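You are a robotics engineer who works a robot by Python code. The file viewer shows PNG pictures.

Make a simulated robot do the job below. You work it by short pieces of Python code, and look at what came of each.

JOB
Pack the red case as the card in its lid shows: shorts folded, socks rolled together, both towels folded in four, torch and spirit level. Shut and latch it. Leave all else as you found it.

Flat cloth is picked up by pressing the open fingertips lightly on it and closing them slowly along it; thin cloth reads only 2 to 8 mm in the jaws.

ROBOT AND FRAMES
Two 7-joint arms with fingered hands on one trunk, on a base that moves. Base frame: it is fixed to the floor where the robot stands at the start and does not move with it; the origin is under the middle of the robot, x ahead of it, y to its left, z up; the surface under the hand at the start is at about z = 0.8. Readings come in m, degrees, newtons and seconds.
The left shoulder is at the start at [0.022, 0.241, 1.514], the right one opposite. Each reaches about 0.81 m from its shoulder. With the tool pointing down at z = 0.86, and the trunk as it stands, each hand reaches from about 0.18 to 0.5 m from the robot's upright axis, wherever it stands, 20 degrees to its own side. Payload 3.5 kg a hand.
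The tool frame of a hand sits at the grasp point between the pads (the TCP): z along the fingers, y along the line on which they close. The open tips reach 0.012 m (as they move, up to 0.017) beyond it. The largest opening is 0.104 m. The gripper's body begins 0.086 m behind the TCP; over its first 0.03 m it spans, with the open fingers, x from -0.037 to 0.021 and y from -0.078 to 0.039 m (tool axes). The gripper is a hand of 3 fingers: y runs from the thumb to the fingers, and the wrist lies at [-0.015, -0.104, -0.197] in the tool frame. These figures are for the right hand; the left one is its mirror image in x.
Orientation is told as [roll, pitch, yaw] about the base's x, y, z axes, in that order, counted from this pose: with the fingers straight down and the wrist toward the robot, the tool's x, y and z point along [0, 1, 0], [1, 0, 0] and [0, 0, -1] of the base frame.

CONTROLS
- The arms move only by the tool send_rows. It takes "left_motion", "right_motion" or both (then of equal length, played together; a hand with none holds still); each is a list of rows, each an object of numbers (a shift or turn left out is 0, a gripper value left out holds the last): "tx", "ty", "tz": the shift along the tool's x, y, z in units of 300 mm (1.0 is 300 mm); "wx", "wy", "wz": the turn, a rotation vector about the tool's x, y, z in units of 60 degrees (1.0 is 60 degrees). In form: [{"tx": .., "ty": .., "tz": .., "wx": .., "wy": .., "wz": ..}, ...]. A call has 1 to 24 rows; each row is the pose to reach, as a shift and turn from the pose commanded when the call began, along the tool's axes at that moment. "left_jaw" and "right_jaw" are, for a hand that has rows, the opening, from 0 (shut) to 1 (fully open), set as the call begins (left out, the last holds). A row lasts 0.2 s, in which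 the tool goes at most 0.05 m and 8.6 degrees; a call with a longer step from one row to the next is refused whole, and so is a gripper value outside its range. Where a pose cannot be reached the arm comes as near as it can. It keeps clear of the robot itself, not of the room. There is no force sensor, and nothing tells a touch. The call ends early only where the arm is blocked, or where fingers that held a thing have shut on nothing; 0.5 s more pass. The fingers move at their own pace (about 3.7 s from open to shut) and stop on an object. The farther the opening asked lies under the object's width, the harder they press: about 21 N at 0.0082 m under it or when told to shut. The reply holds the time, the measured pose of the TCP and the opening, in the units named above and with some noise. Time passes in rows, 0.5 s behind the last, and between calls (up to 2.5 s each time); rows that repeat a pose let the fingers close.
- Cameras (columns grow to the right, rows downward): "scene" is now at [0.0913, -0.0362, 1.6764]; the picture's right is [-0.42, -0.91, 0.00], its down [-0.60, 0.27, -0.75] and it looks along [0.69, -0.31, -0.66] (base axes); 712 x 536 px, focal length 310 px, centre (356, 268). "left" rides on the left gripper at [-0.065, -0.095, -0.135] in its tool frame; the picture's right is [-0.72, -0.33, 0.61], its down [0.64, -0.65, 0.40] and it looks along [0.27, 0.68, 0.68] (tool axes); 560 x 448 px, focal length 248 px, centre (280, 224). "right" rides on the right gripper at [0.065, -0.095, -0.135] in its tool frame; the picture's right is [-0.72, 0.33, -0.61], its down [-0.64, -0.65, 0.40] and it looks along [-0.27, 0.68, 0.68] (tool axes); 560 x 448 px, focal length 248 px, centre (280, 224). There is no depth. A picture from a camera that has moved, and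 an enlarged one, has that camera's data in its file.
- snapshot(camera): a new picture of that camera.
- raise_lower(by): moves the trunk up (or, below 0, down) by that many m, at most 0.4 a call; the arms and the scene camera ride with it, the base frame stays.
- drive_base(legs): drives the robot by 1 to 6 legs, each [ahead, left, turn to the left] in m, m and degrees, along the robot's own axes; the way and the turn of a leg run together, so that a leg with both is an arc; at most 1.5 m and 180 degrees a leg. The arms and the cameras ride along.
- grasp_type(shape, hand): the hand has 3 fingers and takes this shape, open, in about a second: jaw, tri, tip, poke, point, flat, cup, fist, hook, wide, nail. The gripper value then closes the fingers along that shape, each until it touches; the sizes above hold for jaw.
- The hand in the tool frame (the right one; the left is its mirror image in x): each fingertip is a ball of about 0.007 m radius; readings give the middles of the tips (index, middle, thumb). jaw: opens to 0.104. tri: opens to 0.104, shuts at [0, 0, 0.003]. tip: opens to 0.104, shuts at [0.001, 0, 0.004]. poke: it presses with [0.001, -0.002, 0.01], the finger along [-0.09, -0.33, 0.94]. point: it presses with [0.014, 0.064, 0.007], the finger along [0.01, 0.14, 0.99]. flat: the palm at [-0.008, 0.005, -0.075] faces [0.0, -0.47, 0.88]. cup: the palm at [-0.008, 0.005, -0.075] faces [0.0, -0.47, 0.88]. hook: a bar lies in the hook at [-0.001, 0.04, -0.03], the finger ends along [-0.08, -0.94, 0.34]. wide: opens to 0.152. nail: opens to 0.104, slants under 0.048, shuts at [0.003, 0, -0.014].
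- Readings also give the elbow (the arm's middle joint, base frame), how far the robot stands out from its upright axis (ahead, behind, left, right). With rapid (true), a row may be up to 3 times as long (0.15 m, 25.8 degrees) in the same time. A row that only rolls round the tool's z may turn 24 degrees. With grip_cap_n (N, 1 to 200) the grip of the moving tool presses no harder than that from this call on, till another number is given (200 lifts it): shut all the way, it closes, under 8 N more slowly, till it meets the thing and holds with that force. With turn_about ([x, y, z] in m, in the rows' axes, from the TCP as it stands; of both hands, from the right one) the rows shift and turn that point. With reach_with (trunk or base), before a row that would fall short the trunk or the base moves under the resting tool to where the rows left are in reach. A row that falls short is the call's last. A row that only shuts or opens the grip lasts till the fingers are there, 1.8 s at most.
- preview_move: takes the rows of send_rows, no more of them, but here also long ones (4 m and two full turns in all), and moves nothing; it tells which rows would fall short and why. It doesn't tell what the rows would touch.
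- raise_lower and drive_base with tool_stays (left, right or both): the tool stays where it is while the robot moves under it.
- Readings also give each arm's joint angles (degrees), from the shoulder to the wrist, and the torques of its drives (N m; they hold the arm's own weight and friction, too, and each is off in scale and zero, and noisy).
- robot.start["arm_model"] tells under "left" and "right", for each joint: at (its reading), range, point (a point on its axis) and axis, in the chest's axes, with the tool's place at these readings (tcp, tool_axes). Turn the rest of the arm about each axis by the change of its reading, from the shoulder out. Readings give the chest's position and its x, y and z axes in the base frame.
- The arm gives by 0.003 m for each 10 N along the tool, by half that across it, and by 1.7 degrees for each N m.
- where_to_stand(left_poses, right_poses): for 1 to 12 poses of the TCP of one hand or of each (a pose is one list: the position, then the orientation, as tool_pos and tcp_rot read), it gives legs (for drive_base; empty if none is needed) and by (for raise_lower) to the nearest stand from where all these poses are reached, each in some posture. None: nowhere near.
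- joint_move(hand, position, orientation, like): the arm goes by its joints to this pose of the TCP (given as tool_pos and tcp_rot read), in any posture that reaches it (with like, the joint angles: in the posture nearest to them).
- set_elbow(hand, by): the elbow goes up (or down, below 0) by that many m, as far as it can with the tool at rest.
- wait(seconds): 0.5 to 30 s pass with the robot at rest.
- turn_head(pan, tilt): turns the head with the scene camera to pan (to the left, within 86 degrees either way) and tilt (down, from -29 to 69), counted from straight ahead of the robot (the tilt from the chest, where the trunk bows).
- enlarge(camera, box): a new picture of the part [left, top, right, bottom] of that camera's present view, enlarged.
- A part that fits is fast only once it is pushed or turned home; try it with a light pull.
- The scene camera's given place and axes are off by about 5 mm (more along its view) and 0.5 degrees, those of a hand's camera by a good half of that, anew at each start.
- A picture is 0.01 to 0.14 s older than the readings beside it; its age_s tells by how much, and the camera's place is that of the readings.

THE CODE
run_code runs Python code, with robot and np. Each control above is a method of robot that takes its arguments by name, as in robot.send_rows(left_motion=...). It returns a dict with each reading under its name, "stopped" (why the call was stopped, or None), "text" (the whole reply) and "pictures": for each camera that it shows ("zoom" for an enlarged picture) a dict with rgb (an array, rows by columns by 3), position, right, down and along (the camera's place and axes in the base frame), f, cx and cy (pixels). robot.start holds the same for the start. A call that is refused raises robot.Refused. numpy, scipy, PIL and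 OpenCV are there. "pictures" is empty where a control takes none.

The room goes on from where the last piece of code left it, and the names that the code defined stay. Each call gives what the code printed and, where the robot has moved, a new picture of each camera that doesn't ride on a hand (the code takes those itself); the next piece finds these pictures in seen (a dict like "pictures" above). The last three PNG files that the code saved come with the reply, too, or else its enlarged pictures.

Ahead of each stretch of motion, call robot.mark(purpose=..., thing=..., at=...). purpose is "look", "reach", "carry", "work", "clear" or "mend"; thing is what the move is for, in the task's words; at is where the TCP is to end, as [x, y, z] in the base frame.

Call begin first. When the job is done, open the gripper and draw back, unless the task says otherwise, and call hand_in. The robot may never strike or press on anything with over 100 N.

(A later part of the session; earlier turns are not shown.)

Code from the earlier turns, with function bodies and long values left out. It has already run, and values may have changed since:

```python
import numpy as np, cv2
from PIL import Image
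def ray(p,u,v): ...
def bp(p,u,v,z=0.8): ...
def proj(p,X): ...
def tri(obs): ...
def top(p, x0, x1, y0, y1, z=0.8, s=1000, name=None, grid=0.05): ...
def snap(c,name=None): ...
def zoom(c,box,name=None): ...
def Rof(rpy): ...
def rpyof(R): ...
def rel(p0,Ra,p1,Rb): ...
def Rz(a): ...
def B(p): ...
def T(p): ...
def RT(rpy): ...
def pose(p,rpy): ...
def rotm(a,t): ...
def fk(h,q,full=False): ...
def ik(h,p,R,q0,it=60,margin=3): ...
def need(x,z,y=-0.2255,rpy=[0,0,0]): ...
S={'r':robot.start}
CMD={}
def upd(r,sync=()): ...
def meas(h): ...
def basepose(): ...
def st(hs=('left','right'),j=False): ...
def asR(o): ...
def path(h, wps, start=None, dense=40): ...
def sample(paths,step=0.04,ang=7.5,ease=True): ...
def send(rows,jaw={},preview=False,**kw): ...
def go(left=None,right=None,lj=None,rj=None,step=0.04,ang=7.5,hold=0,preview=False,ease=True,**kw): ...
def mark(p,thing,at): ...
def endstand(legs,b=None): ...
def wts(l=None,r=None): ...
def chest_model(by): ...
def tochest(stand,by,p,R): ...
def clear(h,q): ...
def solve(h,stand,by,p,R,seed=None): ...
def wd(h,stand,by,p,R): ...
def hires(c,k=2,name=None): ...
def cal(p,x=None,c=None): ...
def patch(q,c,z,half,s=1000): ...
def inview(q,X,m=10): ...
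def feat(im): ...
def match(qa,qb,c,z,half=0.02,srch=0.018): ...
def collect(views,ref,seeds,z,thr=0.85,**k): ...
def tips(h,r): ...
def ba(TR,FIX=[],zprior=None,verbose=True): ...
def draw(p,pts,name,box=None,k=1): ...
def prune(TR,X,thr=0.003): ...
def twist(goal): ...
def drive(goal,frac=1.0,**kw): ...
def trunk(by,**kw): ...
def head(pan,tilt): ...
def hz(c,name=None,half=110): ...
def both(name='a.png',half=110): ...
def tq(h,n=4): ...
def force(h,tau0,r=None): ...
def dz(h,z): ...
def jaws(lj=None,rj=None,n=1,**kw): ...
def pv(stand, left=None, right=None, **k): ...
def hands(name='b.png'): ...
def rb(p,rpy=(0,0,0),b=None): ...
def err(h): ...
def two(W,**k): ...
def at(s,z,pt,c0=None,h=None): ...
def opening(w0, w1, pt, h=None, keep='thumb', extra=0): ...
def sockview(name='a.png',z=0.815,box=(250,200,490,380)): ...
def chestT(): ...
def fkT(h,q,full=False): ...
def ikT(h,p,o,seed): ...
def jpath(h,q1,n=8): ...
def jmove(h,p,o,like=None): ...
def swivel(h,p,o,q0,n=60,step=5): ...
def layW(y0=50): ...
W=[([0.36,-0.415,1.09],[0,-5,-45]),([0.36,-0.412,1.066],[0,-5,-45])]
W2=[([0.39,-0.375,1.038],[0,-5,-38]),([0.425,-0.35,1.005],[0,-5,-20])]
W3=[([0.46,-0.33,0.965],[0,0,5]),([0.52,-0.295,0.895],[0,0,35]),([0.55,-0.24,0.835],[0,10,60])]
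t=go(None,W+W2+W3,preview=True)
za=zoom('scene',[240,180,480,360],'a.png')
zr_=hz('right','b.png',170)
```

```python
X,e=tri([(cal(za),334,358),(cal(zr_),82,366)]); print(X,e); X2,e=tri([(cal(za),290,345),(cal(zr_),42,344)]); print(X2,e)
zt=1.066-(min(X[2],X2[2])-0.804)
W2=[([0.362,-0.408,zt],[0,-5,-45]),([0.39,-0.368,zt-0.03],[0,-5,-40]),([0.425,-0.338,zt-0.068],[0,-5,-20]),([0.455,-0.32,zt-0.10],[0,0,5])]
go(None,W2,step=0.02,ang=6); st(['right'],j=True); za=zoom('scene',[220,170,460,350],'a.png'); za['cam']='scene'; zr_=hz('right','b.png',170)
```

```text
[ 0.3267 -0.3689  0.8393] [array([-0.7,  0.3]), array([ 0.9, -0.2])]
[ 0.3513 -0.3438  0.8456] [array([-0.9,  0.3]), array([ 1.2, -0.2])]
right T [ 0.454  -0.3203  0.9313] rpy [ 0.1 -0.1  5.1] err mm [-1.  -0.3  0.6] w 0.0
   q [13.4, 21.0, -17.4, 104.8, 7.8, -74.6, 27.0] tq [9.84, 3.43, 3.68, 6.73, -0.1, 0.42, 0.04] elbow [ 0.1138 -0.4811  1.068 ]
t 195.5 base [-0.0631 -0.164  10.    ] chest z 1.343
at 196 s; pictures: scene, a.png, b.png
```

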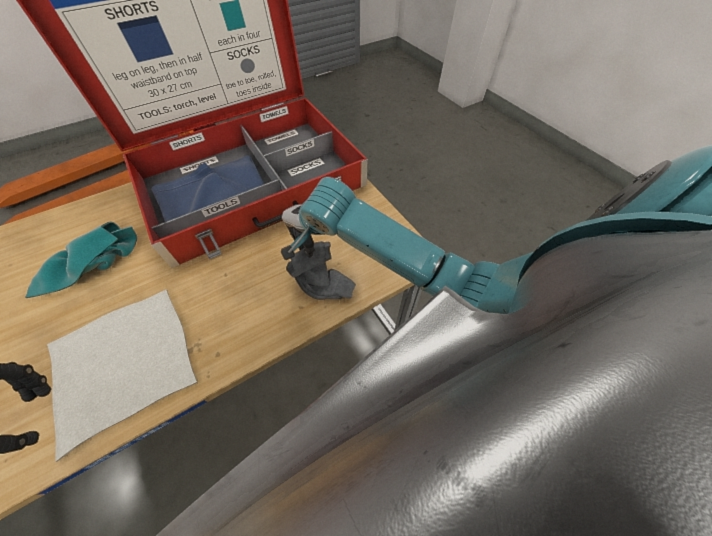

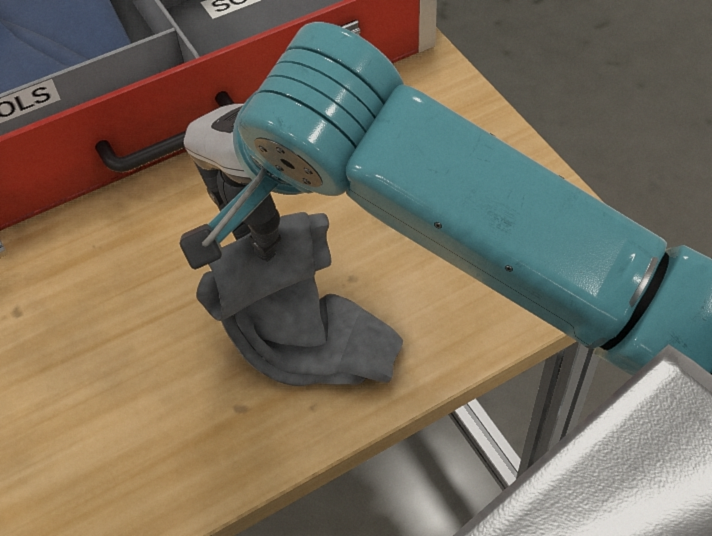

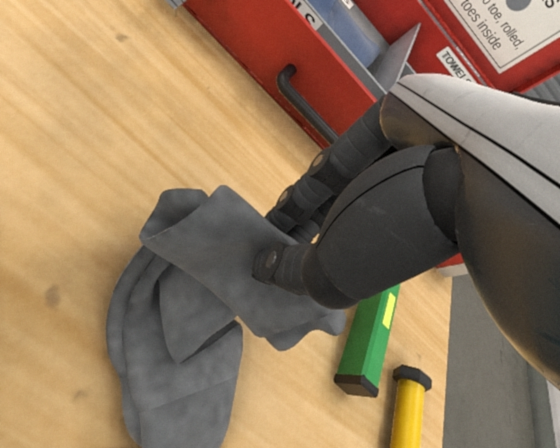

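```python
go(None,[([0.50,-0.28,0.93],[0,0,45])],step=0.02,ang=6); st(['right'],j=True)
trunk(-0.055)
W3=[([0.52,-0.245,0.86],[0,3,62]),([0.527,-0.225,0.84],[0,8,68])]
t=go(None,W3,preview=True); print(t)
if t.startswith('every'): go(None,W3,step=0.02,ang=6); st(['right'],j=True)
za=zoom('scene',[200,170,440,350],'a.png'); za['cam']='scene'; zr_=snap('right','b.png')
```

```text
right T [ 0.4998 -0.28    0.9306] rpy [-0.1 -0.1 45.2] err mm [-0.2  0.   0.6] w 0.0
   q [30.2, 26.4, -26.2, 83.3, 44.4, -62.7, -16.7] tq [13.43, 4.3, 4.79, 5.98, 0.26, 0.38, 0.05] elbow [ 0.1873 -0.4912  1.11  ]
t 197.6 base [-0.0631 -0.164  10.    ] chest z 1.343
left T [0.2973 0.108  1.0008] rpy [  0.1  -0.1 -10. ] err mm [0. 0. 0.] w 0.0397
right T [ 0.4993 -0.2804  0.8764] rpy [-0.1 -0.2 45. ] err mm [0. 0. 0.] w 0.0
t 198.9 base [-0.0631 -0.164  10.    ] chest z 1.2879
[]
every row is in reach
right T [ 0.5266 -0.2252  0.8388] rpy [ 0.3  8.2 67.9] err mm [-0.4 -0.2 -1.2] w 0.0
   q [49.8, 14.8, -38.5, 50.4, 56.5, -64.0, -45.8] tq [17.34, 0.62, 3.74, 5.46, 0.28, 0.22, 0.04] elbow [ 0.2616 -0.4136  1.096 ]
t 200.6 base [-0.0631 -0.164  10.    ] chest z 1.2879
at 201 s; pictures: scene, a.png, b.png
```

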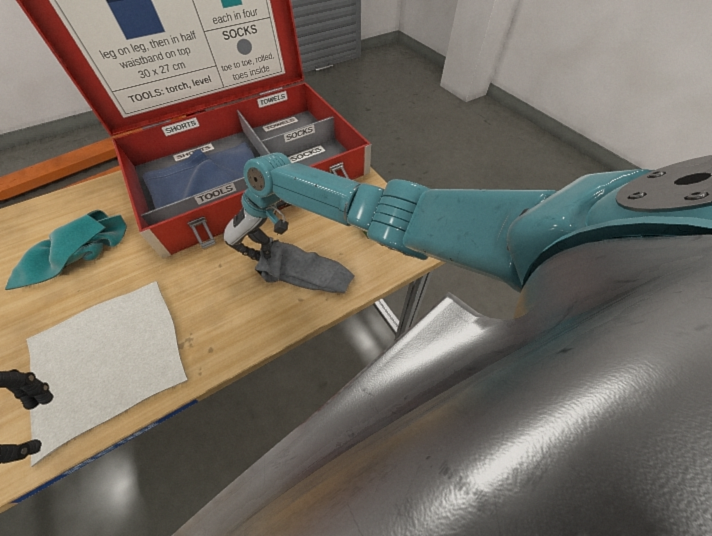

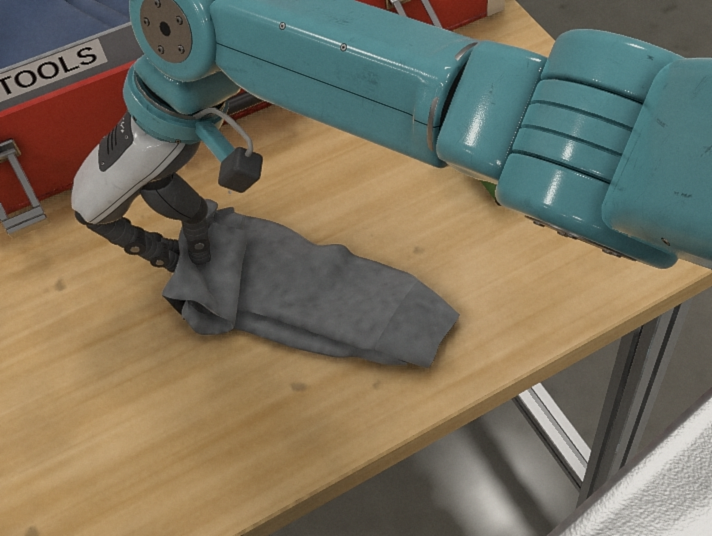

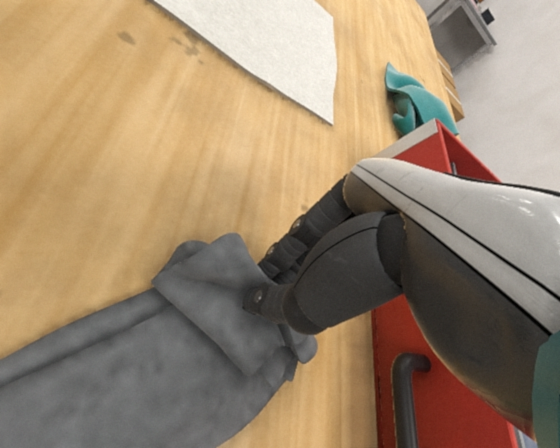

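```python
print([bp(cal(za),u,v,0.81) for u,v in((458,315),(433,367),(340,245),(238,330),(240,220))])
c=CMD['right'][0][:2].copy(); hd=48
mark('work','socks',at(-0.055,0.84,-50)[0])
Rw=[(at(-0.012,0.858,-12)[0],[0,-12,62]),(at(-0.035,0.855,-42)[0],[0,-42,52]),at(-0.056,0.839,-50)]
t=go(None,Rw,preview=True); print(t)
if t.startswith('every'):
    go(None,Rw,step=0.02,ang=6); st(['right'],j=True)
    za=zoom('scene',[220,190,400,325],'a.png'); za['cam']='scene'; zr_=hz('right','b.png',170)
```

```text
[array([ 0.3796, -0.397 ,  0.81  ]), array([ 0.3496, -0.3569,  0.81  ]), array([ 0.4888, -0.3492,  0.81  ]), array([ 0.4565, -0.2444,  0.81  ]), array([ 0.5561, -0.2894,  0.81  ])]
every row is in reach
right T [ 0.4893 -0.2665  0.8382] rpy [ -0.2 -49.8  48.1] err mm [-0.2  0.1 -0.8] w 0.0
   q [10.4, 10.4, 4.3, 65.4, 112.1, -47.6, -110.6] tq [9.23, 3.78, 0.68, 5.93, 0.45, -0.19, 0.08] elbow [ 0.0968 -0.4398  0.995 ]
t 203.6 base [-0.0631 -0.164  10.    ] chest z 1.2879
at 204 s; pictures: scene, a.png, b.png
```

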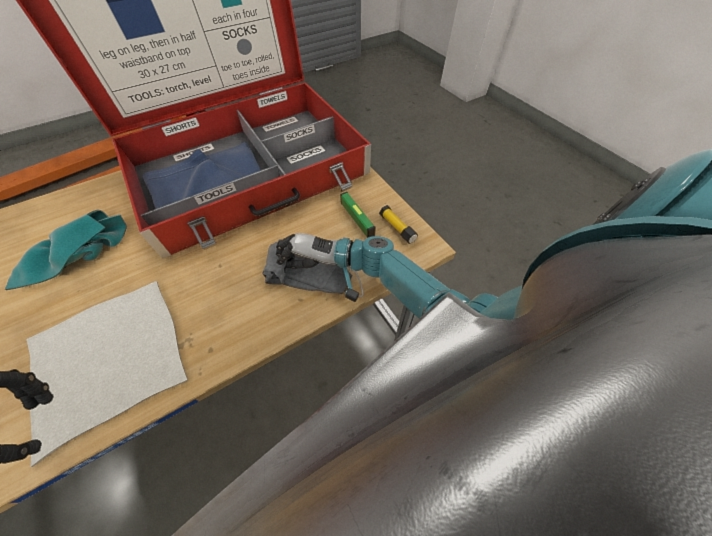

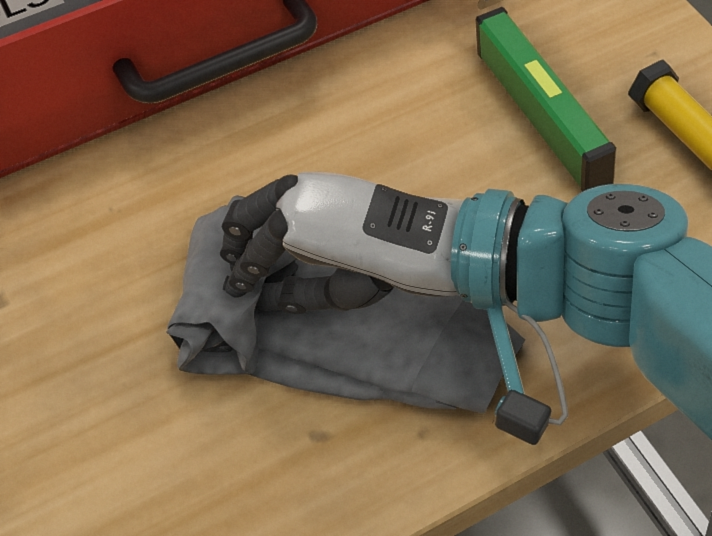

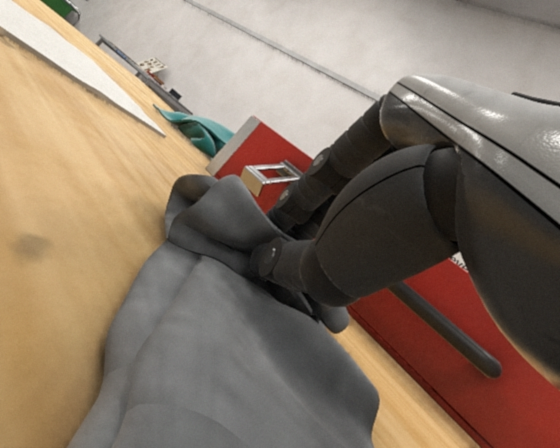

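```python
go(None,[at(-0.078,0.838,-52)],step=0.012); st(['right']); za=zoom('scene',[220,190,400,325],'a.png')
opening(0.004,0.05,-52)
p=CMD['right'][0]; d=np.array([np.cos(np.radians(hd)),np.sin(np.radians(hd)),0])
go(None,[(p-0.035*d+[0,0,0.003],None),(p-0.04*d+[0,0,0.05],[0,-28,hd])],step=0.02); st(['right'],j=True)
zr_=hz('right','b.png',170); za=zoom('scene',[220,190,400,325],'c.png'); za['cam']='scene'
```

```text
right T [ 0.4748 -0.2838  0.8368] rpy [  0.3 -51.9  47.7] err mm [ 0.  -0.8 -1.2] w 0.0
t 204.4 base [-0.0631 -0.164  10.    ] chest z 1.2879
right T [ 0.457  -0.3021  0.9052] rpy [  0.1 -27.8  47.9] err mm [-0.5  0.1 -0.9] w 0.0483
   q [5.0, 36.6, -12.7, 101.6, 70.4, -34.4, -38.7] tq [8.83, 7.7, 4.59, 5.64, 0.41, 0.54, 0.02] elbow [ 0.0889 -0.5617  1.041 ]
t 208.4 base [-0.0631 -0.164  10.    ] chest z 1.288
at 208 s; pictures: scene, a.png, b.png, c.png
```

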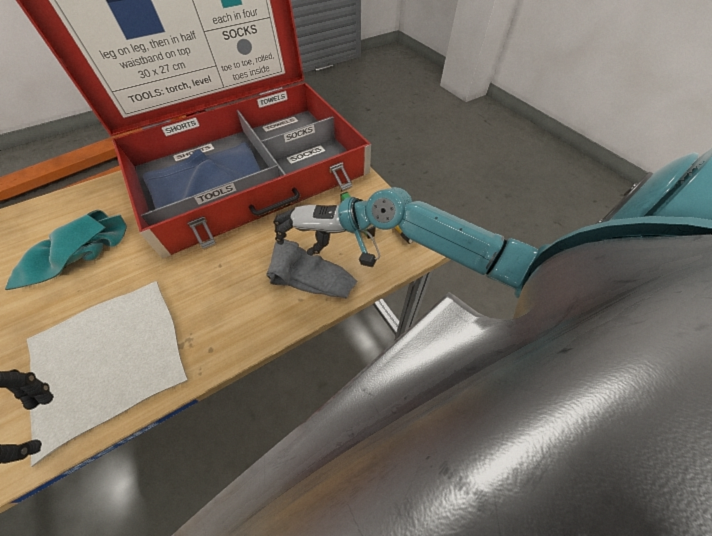

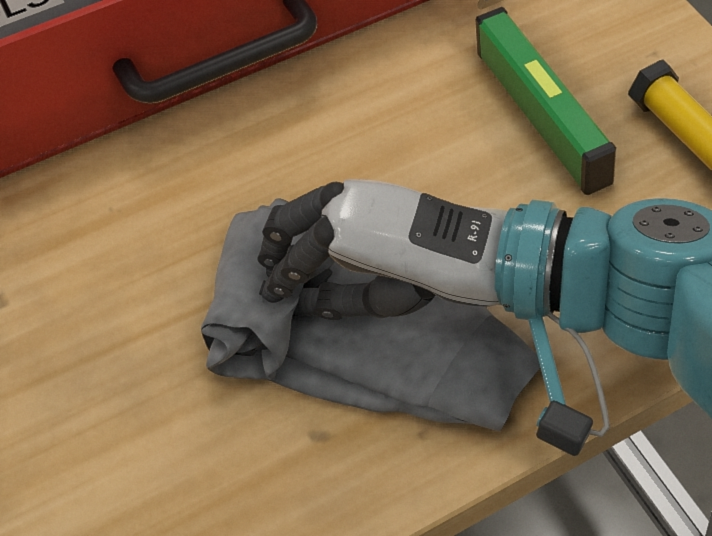

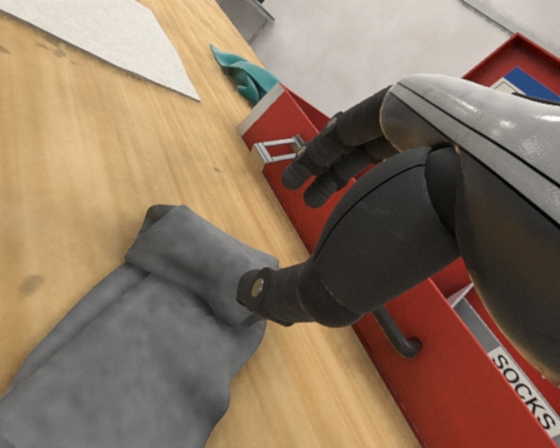

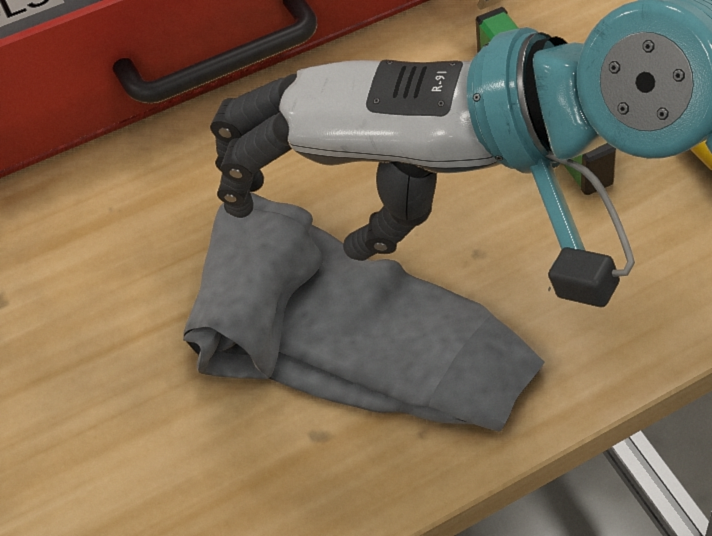

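```python
zb=zoom('scene',[255,255,311,297],'a.png'); zc=zoom('right',[130,215,290,343],'b.png')
top(cal(za),0.30,0.62,-0.48,-0.15,z=0.815,s=2400,name='c.png',grid=0.05)
```

```text
at 208 s; pictures: a.png, b.png, c.png
```

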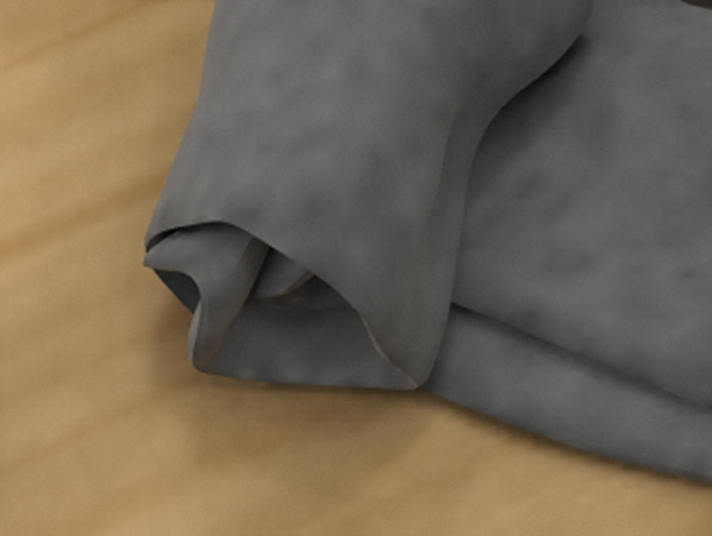

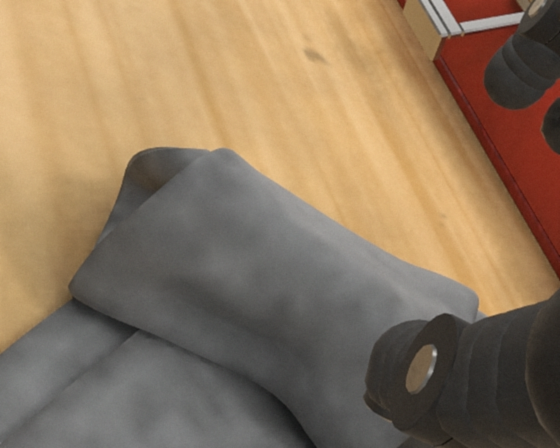

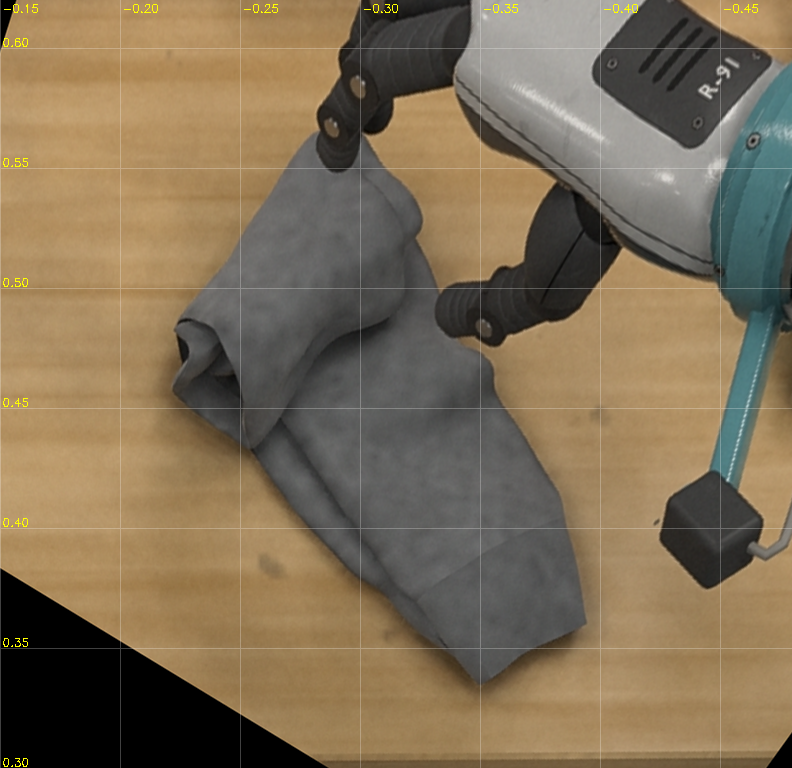

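```python
hd=50; c=np.array([0.494,-0.273])
mark('work','socks',[*c,0.83])
Rw=[at(-0.005,0.885,-15),at(0,0.83,-10)]
t=go(None,Rw,preview=True); print(t)
go(None,Rw,rj=0.064,step=0.02); st(['right']); hz('right','a.png',170)
def closing(w1,dp=(0,0,0),n=None,**kw):
    p,R=CMD['right']; n=n or int(np.ceil((S['r']['right_width']-w1)/0.028/0.2))+2
    return send({'right':[(p+np.array(dp)*(i+1)/n,R) for i in range(n)]},{'right':w1},**kw)
closing(0.01,(0,0,-0.004),grip_cap_n=12); st(['right']); hz('right','b.png',170)
za=zoom('scene',[240,215,360,305],'c.png')
```

```text
every row is in reach
right T [ 0.4942 -0.2725  0.8285] rpy [-0.1 -9.9 50. ] err mm [ 0.2  0.5 -1.5] w 0.0636
t 210.1 base [-0.0631 -0.164  10.    ] chest z 1.288
right T [ 0.4941 -0.2726  0.8254] rpy [-0.1 -9.9 50. ] err mm [ 0.1  0.4 -0.6] w 0.0099
t 214.0 base [-0.0631 -0.164  10.    ] chest z 1.288
at 214 s; pictures: scene, a.png, b.png, c.png
```

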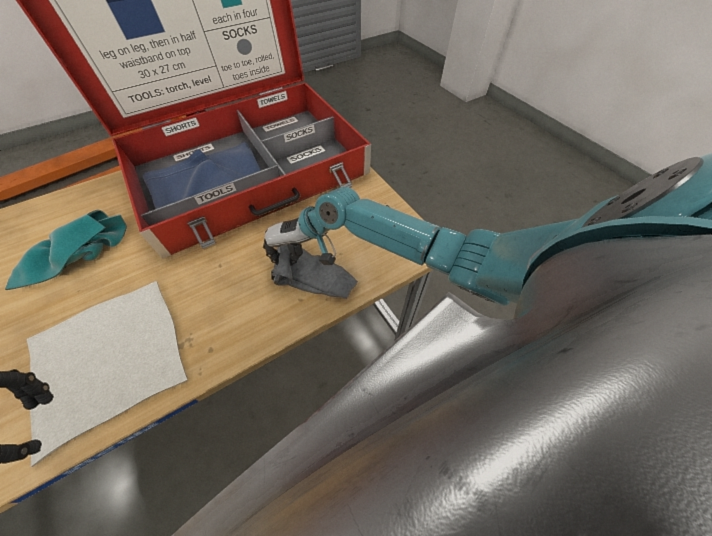

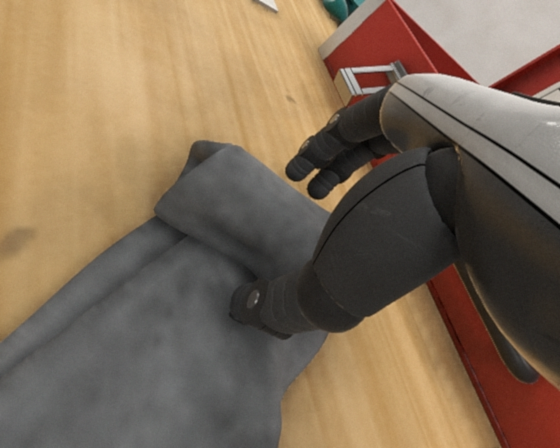

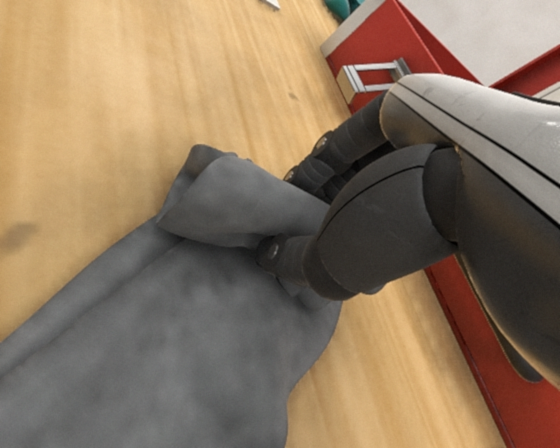

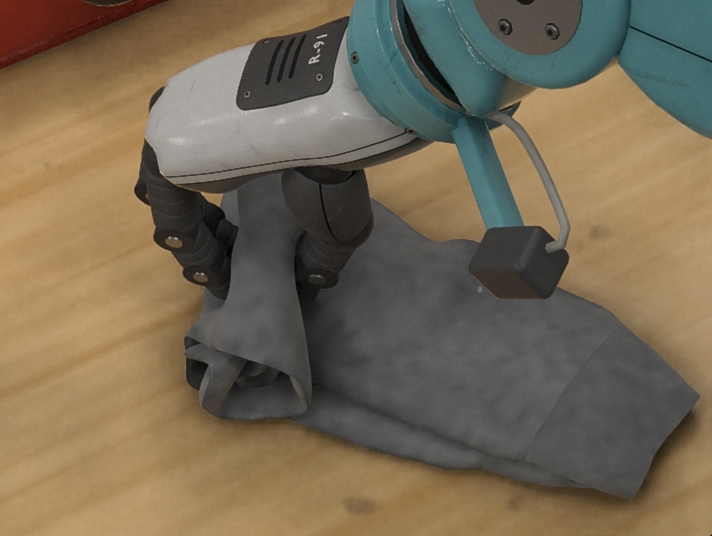

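```python
Rw=[(at(-0.005,0.842,-25)[0],[0,-25,46]),(at(-0.015,0.846,-54)[0],[0,-54,40]),(at(-0.03,0.837,-53)[0],[0,-53,39])]
t=go(None,Rw,preview=True); print(t)
def letgo(hd,w0=0.01,up=0.05,pt=-20):
    opening(w0,0.05,0)
    p=CMD['right'][0]; d=np.array([np.cos(np.radians(hd)),np.sin(np.radians(hd)),0])
    go(None,[(p-0.035*d+[0,0,0.003],None),(p-0.035*d+[0,0,up],[0,pt,hd])],step=0.02); st(['right'],j=True)
if t.startswith('every'):
    go(None,Rw,step=0.02,ang=6); st(['right']); za=zoom('scene',[240,215,360,305],'a.png')
    letgo(39)
    zr_=hz('right','b.png',170); za=zoom('scene',[240,215,360,305],'c.png'); za['cam']='scene'
```

```text
every row is in reach
right T [ 0.475  -0.2959  0.8358] rpy [  0.1 -53.1  39. ] err mm [ 0.3  0.1 -1.2] w 0.0092
t 217.3 base [-0.0631 -0.164  10.    ] chest z 1.288
right T [ 0.4569 -0.3102  0.902 ] rpy [  0.  -19.7  39. ] err mm [ 0.   0.2 -1. ] w 0.0496
   q [5.1, 33.2, -11.4, 107.3, 45.3, -43.6, -14.4] tq [8.71, 5.57, 4.51, 6.46, 0.21, 0.53, 0.05] elbow [ 0.0869 -0.547   1.031 ]
t 221.5 base [-0.0631 -0.164  10.    ] chest z 1.2878
at 222 s; pictures: scene, a.png, b.png, c.png
```

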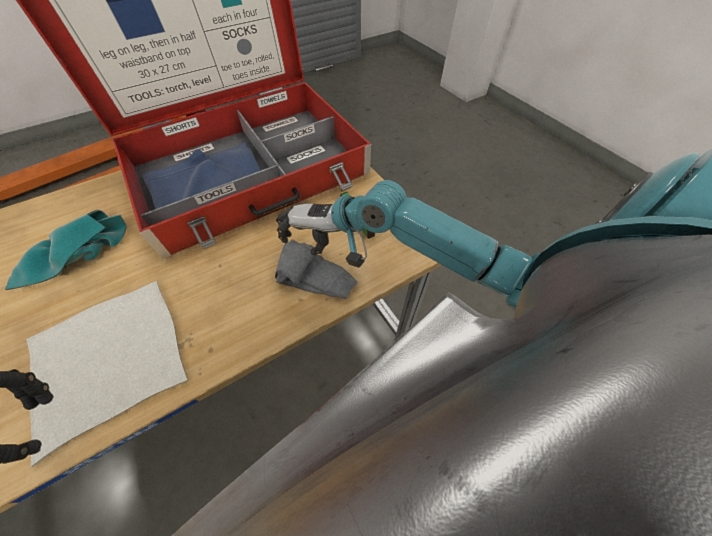

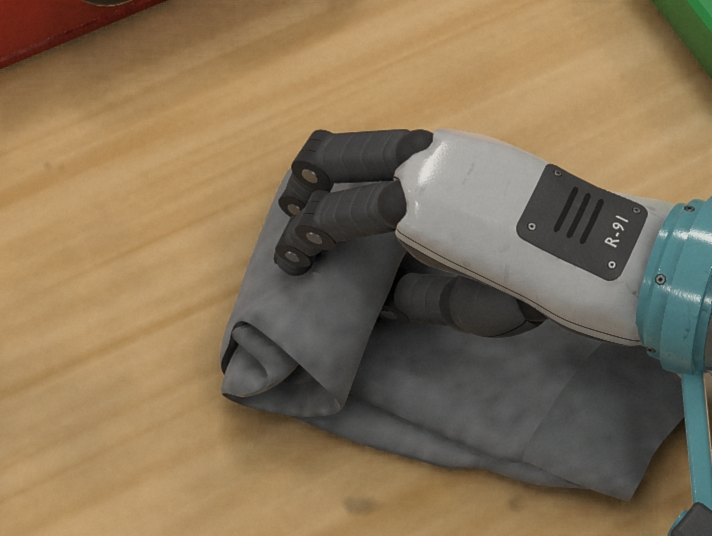

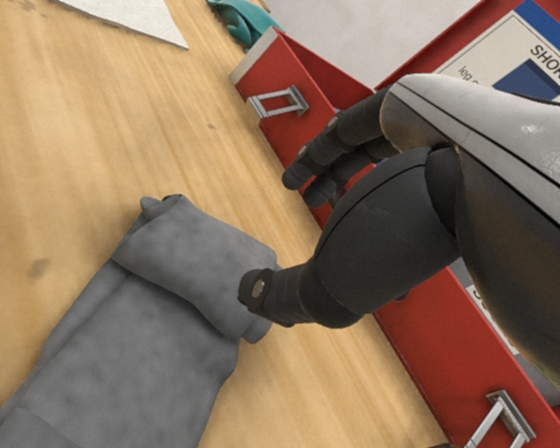

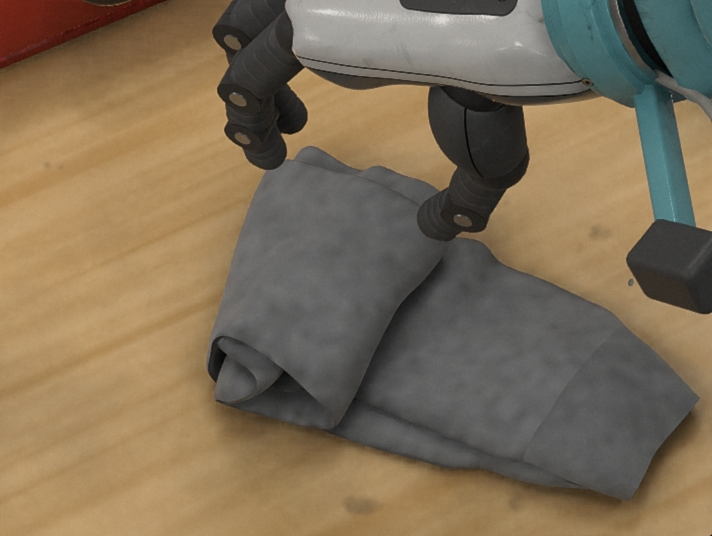

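```python
zb=zoom('scene',[266,258,314,294],'a.png'); zc=zoom('right',[120,215,290,351],'b.png')
top(cal(za),0.30,0.62,-0.48,-0.15,z=0.815,s=2400,name='c.png',grid=0.05)
```

```text
at 222 s; pictures: a.png, b.png, c.png
```

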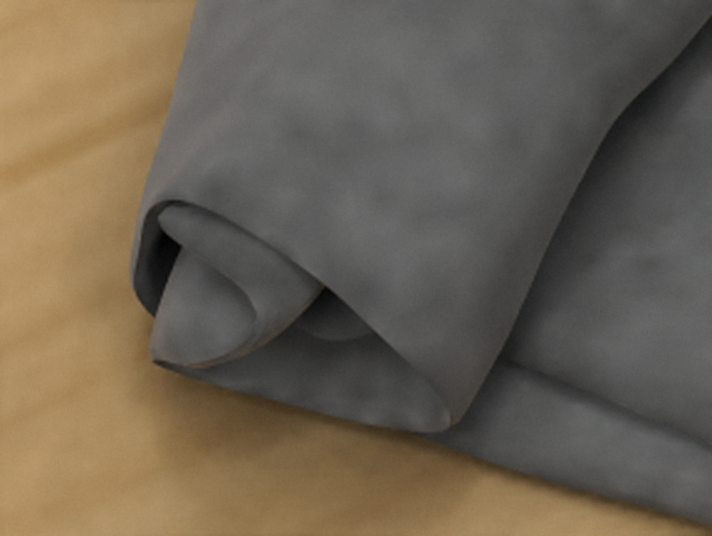

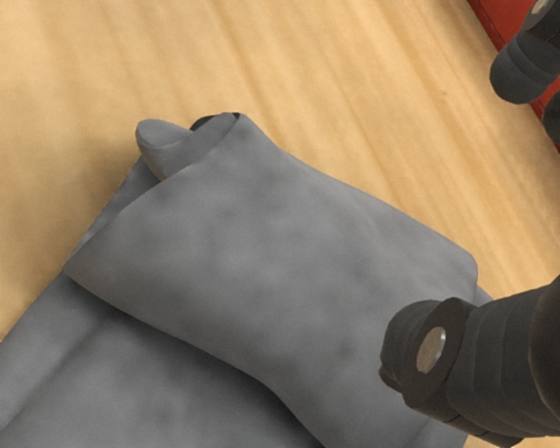

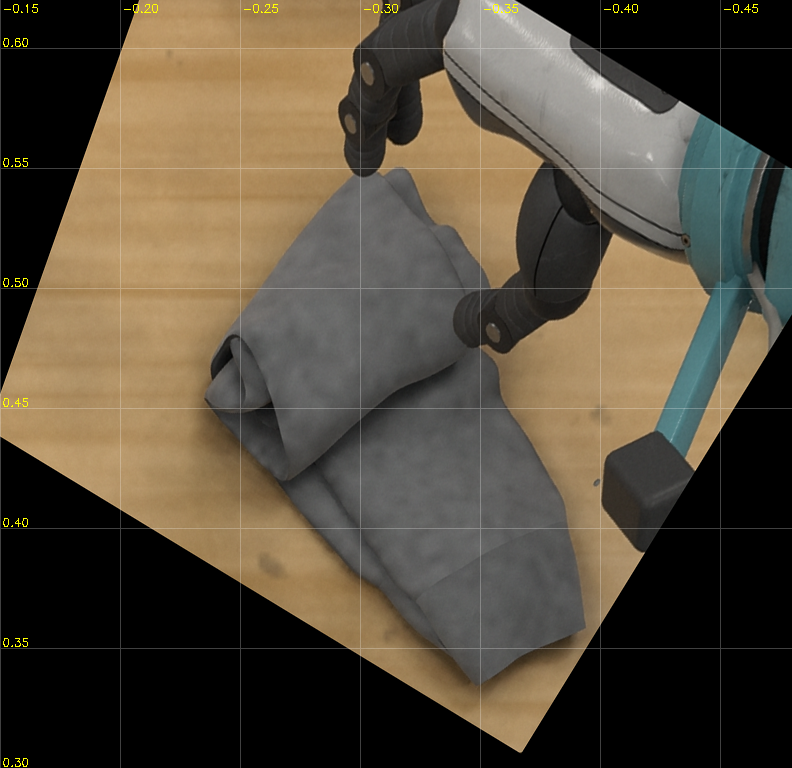

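```python
hd=40; c=np.array([0.478,-0.288])   # middle of the roll
def tcp_for(sf,zf,w,pt):
    # TCP pose that puts the finger tips' middle at (sf along heading, height zf)
    R=Rof([0,pt,hd]); d=np.array([np.cos(np.radians(hd)),np.sin(np.radians(hd)),0])
    f=np.array([c[0],c[1],zf])+d*sf
    return (f-R[:,1]*(w/2+0.007)-R[:,2]*0.004,R)
g0=tcp_for(0.043,0.813,0.066,33); g1=tcp_for(0.016,0.8125,0.014,33); print(g0[0],g1[0])
seq=[(g0[0]+[0,0,0.04],g0[1]),g0,g1,at(-0.012,0.85,-10),at(-0.04,0.85,-55),at(-0.055,0.838,-57),at(-0.09,0.86,-55)]
for s in [(0.03,-0.17,10),(0.05,-0.2,15),(0.03,-0.25,20)]:
    b=basepose(); print(s,pv(s,None,[rb(Rz(-b[2])@(CMD['right'][0]-[b[0],b[1],0]),Rz(-b[2])@CMD['right'][1],s)]+seq)[:160])
print(go(None,seq,preview=True))
```

```text
[ 0.4869 -0.2805  0.8381] [ 0.4829 -0.2839  0.8235]
(0.03, -0.17, 10) every row is in reach
(0.05, -0.2, 15) every row is in reach
(0.03, -0.25, 20) every row is in reach
every row is in reach
at 222 s; pictures: scene
```

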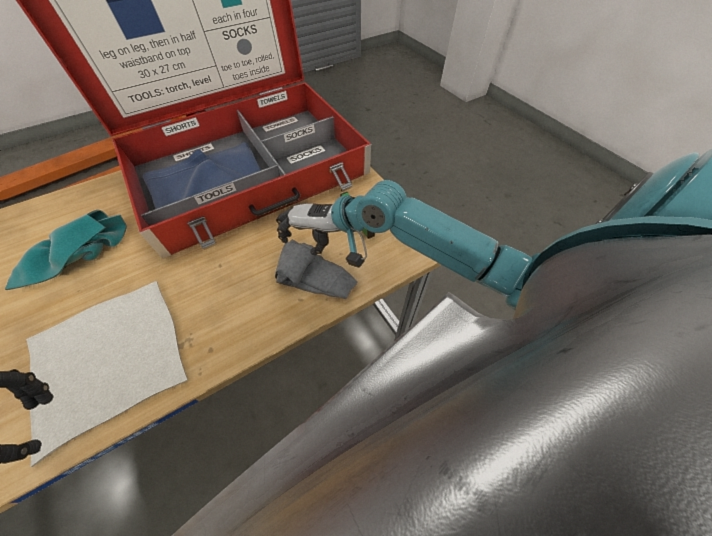

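```python
mark('work','socks',seq[5][0])
go(None,seq[:2],rj=0.066,step=0.025); st(['right']); hz('right','a.png',170)
closing(0.014,g1[0]-g0[0],grip_cap_n=12); st(['right']); za=zoom('scene',[240,215,360,305],'b.png')
go(None,seq[3:6],step=0.02,ang=7); st(['right']); za=zoom('scene',[240,215,360,305],'c.png')
```

```text
right T [ 0.4867 -0.2803  0.8373] rpy [-0.1 33.4 39.8] err mm [-0.2  0.2 -0.8] w 0.0634
t 224.0 base [-0.0631 -0.164  10.    ] chest z 1.2878
right T [ 0.4828 -0.2838  0.8224] rpy [-0.1 33.4 39.7] err mm [-0.2  0.1 -1.1] w 0.0086
t 227.2 base [-0.0631 -0.164  10.    ] chest z 1.2878
right T [ 0.4356 -0.324   0.8367] rpy [  0.2 -56.8  39.9] err mm [-0.3 -0.6 -1.3] w 0.0151
t 231.0 base [-0.0631 -0.164  10.    ] chest z 1.2875
at 231 s; pictures: scene, a.png, b.png, c.png
```

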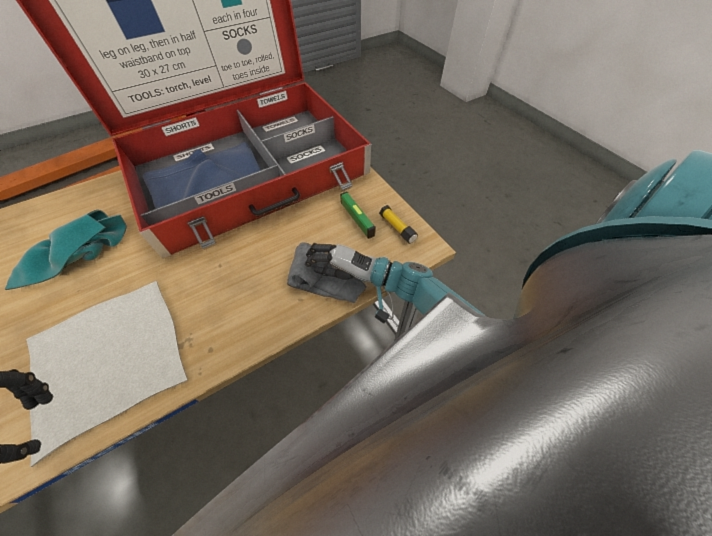

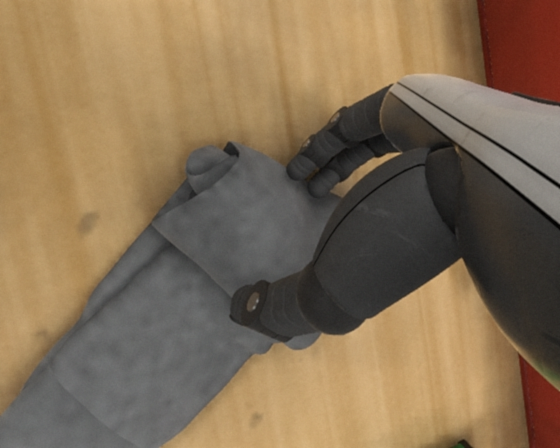

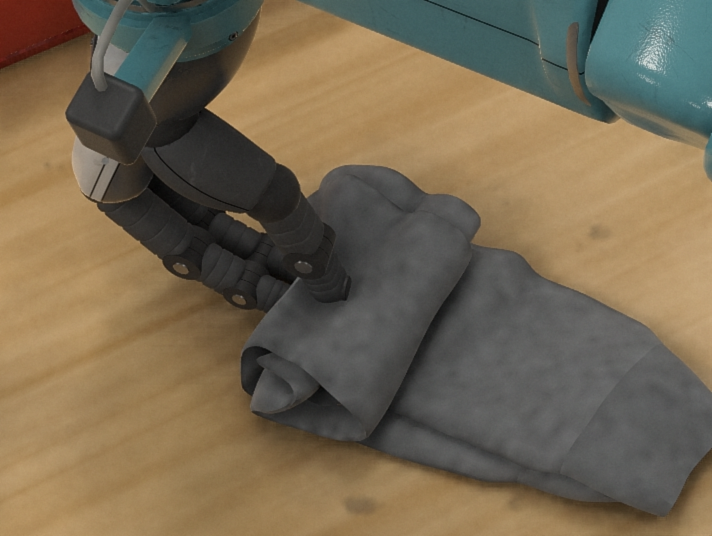

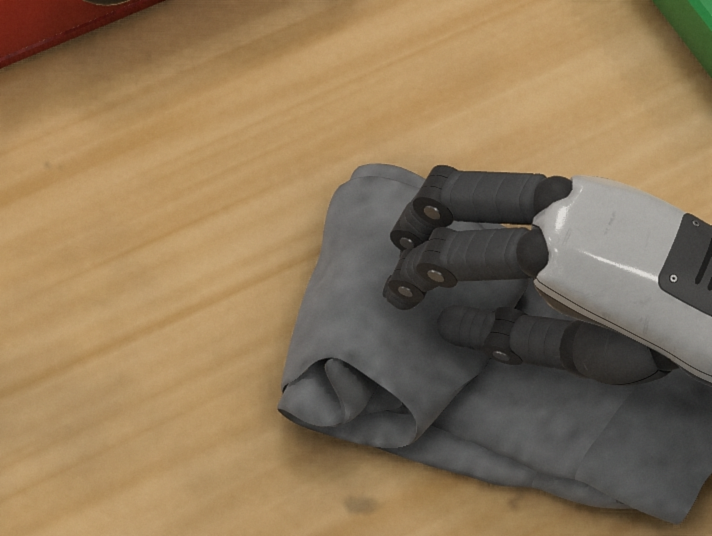

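```python
mark('reach','socks',[0.36,-0.37,0.815])
go(None,[at(-0.065,0.87,-45),at(-0.10,0.90,-10)],rj=0.04,step=0.025); st(['right'],j=True)
zr_=snap('right','b.png'); zr_['cam']='right'; za=zoom('scene',[260,215,400,320],'a.png'); za['cam']='scene'
im1=top(cal(za),0.28,0.58,-0.48,-0.20,z=0.81,s=2200,grid=0.05);im2=top(cal(zr_),0.28,0.58,-0.48,-0.20,z=0.81,s=2200,grid=0.05); Image.fromarray(np.hstack([im1,im2])).save('c.png')
```

```text
right T [ 0.4014 -0.3522  0.8986] rpy [ 0.1 -9.9 40. ] err mm [ 0.   0.1 -1.4] w 0.0403
   q [101.0, 62.7, -145.8, 116.7, 162.8, 23.3, -74.1] tq [11.56, -2.0, 5.16, 1.66, -0.04, 0.1, -0.01] elbow [ 0.225  -0.6246  1.28  ]
t 233.6 base [-0.0631 -0.164  10.    ] chest z 1.2863
at 234 s; pictures: scene, b.png, a.png, c.png
```

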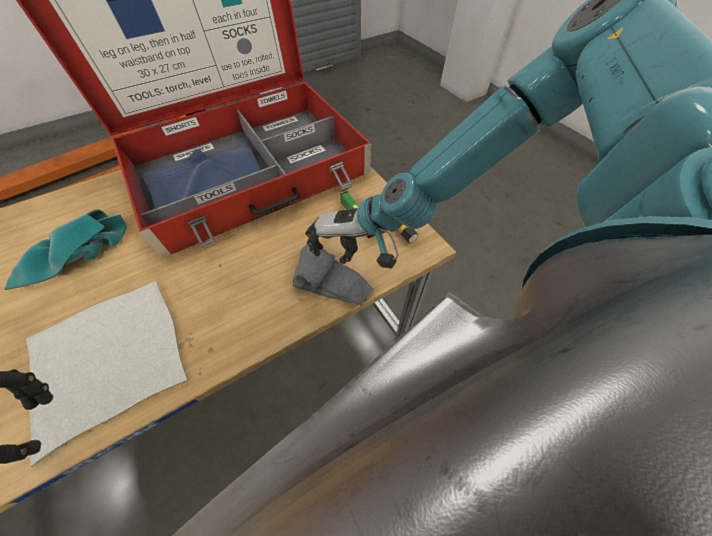

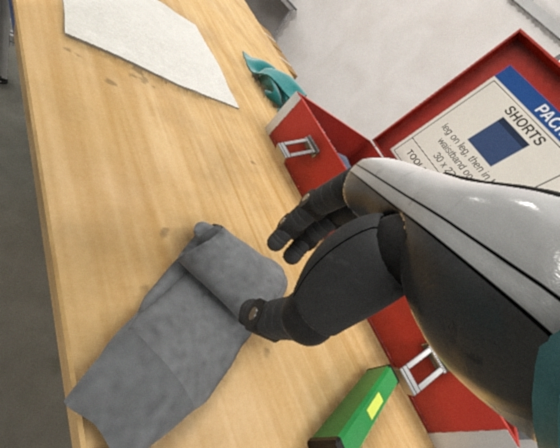

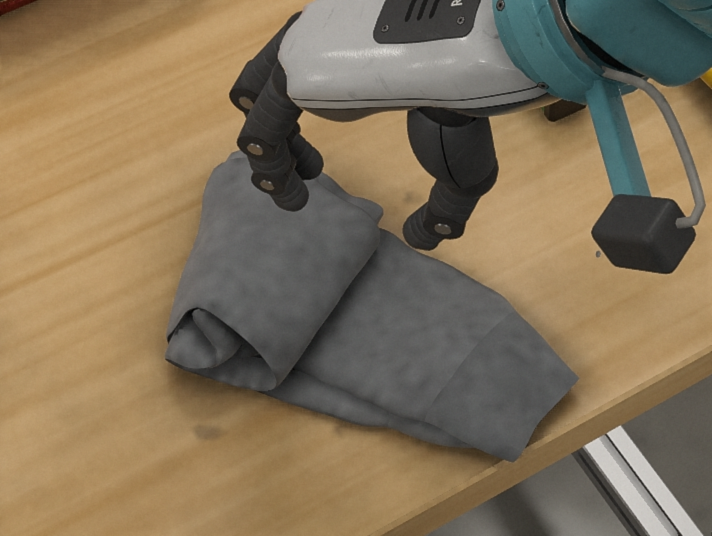

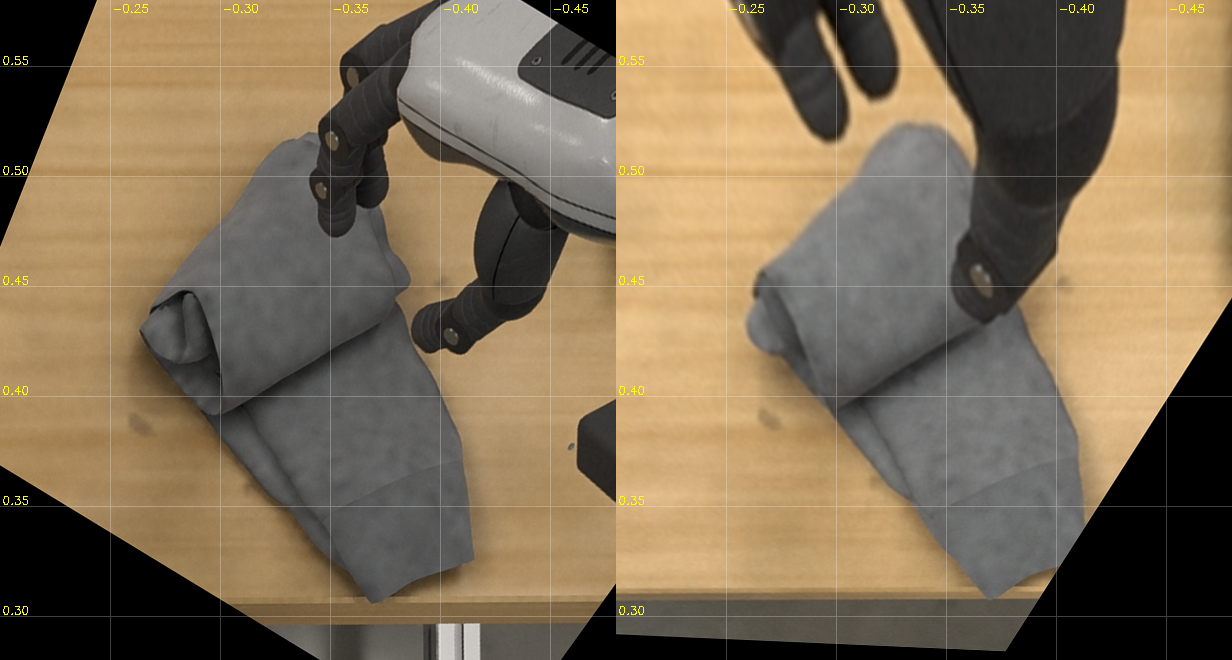

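```python
hd=31; c=np.array([0.341,-0.379])
tp,to=at(0,0.875,0)
sols=swivel('right',tp,to,[10,30,-10,100,30,-60,0])
for q in sols[::5]: print(np.round(q),fkT('right',q,True)[2][3])
q=min(sols,key=lambda q:abs(q[1]-35)+0.3*abs(q[4])); print(np.round(q)); jpath('right',q,7)
```

```text
[  3. -20.  35. 125.  16. -93. -57.] [ 0.029  -0.3065  0.995 ]
[ -5.  -7.  24. 125.  23. -88. -42.] [ 0.0039 -0.3734  0.9835]
[-10.   7.  15. 125.  29. -80. -27.] [-0.0078 -0.448   0.9886]
[-13.  23.   6. 125.  33. -72. -12.] [-0.0032 -0.5215  1.0113]
[-13.  38.  -3. 125.  34. -63.   2.] [ 0.0174 -0.5843  1.0485]
[-10.  52. -14. 125.  33. -54.  17.] [ 0.0488 -0.6289  1.0936]
[ -2.  63. -27. 125.  30. -48.  31.] [ 0.0818 -0.6527  1.1354]
[ 10.  70. -44. 125.  26. -43.  42.] [ 0.1081 -0.6617  1.1661]
[ 25.  74. -61. 125.  22. -41.  51.] [ 0.1271 -0.6638  1.1873]
[ 40.  75. -79. 125.  19. -39.  58.] [ 0.1421 -0.6633  1.2036]
[ 56.  75. -97. 125.  16. -38.  64.] [ 0.1557 -0.6611  1.2181]
[  72.   74. -114.  125.   12.  -37.   72.] [ 0.1703 -0.6569  1.2328]
[  86.   71. -131.  125.    7.  -36.   81.] [ 0.1877 -0.6496  1.2501]
[-13.  35.  -1. 125.  34. -65.  -1.]
0.0 [ 0.4011 -0.3518  0.8986] [  0. -10.  40.] elbow [ 0.2249 -0.6245  1.2794]
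0.17 [ 0.3382 -0.2113  0.9331] [ 12. -21.  59.] elbow [ 0.2401 -0.604   1.2321]
0.33 [ 0.2728 -0.1348  0.9722] [ 17. -31.  74.] elbow [ 0.2353 -0.5869  1.1767]
0.5 [ 0.2487 -0.109   0.9927] [ 15. -35.  82.] elbow [ 0.2081 -0.5751  1.1216]
0.67 [ 0.2762 -0.1268  0.981 ] [ 11. -30.  78.] elbow [ 0.1593 -0.5694  1.0752]
0.83 [ 0.3284 -0.2098  0.9351] [  8. -18.  59.] elbow [ 0.092  -0.5693  1.0457]
1.0 [ 0.341 -0.379  0.875] [ 0.  0. 31.] elbow [ 0.0121 -0.573   1.0402]
at 234 s; pictures: none, as the robot has not moved
```

```python
for like in (q,[-2,63,-27,125,30,-48,31],[25,74,-61,125,22,-41,51]):
    try:
        jmove('right',tp,to,like); break
    except robot.Refused as ex: print('refused',ex)
# heading positions: cuff pinch s=0, roll front s=0.085, roll rear s=0.15
wrap=[at(0.012,0.84,8),at(0.055,0.878,28),at(0.10,0.878,45),at(0.135,0.858,58)]
print(go(None,[at(0,0.813,0)]+wrap,preview=True))
```

```text
right T [ 0.3409 -0.3792  0.8745] rpy [ 0.1  0.  30.8] err mm [0. 0. 0.] w 0.0403
   q [-13.2, 35.8, -1.6, 124.8, 33.9, -63.7, 0.4] tq [4.43, 6.57, 3.64, 6.04, 0.1, 0.36, 0.01] elbow [ 0.0126 -0.5755  1.044 ]
t 238.1 base [-0.0631 -0.164  10.    ] chest z 1.2878
right hand would fall short: row 11 (row 11: the arm is stretched; short by 0.007 m and 2.0 degrees; the last pose is in reach with the trunk moved by -0.1 m; with reach_with the robot looks for a place from which the rows are in reach)
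at 238 s; pictures: scene
```

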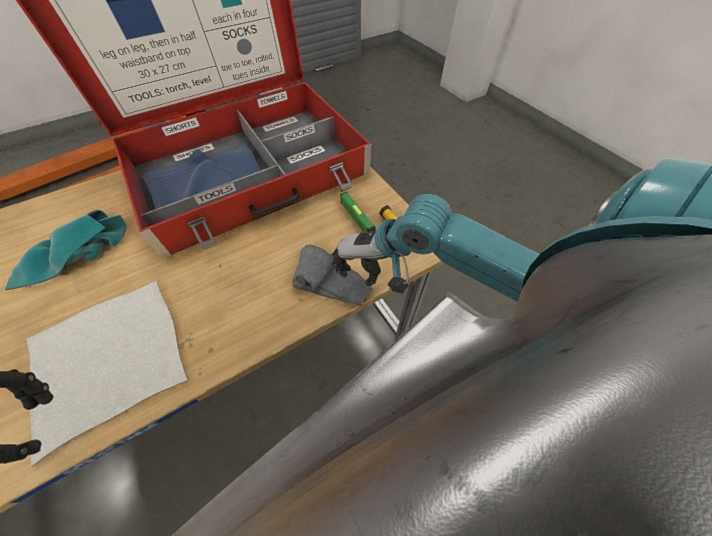

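```python
go(None,[at(-0.002,0.83,0),at(-0.002,0.8165,0)],rj=0.027,step=0.02); go(None,dz('right',0.8125)); print(err('right')); hz('right','a.png',170)
mark('work','socks',at(0.118,0.855,52)[0])
d3=np.array([np.cos(np.radians(hd)),np.sin(np.radians(hd)),0])
closing(0.0,d3*0.012,n=7,grip_cap_n=12); jaws(None,0.0); st(['right'])
wrap=[at(0.025,0.84,8),at(0.065,0.872,26)]
go(None,wrap,step=0.015,ang=6); st(['right']); hz('right','b.png',170); za=zoom('scene',[260,215,400,320],'c.png')
```

```text
[0.2 0.6 3.1]
right T [ 0.3495 -0.3736  0.8147] rpy [ 0.1 -0.1 31.4] err mm [-0.1  0.2  2.2] w 0.0103
t 242.2 base [-0.0631 -0.164  10.    ] chest z 1.2878
right T [ 0.3966 -0.3452  0.8717] rpy [-0.2 26.1 31.1] err mm [-0.1  0.3 -0.3] w 0.0063
t 244.2 base [-0.0631 -0.164  10.    ] chest z 1.2878
at 244 s; pictures: scene, a.png, b.png, c.png
```

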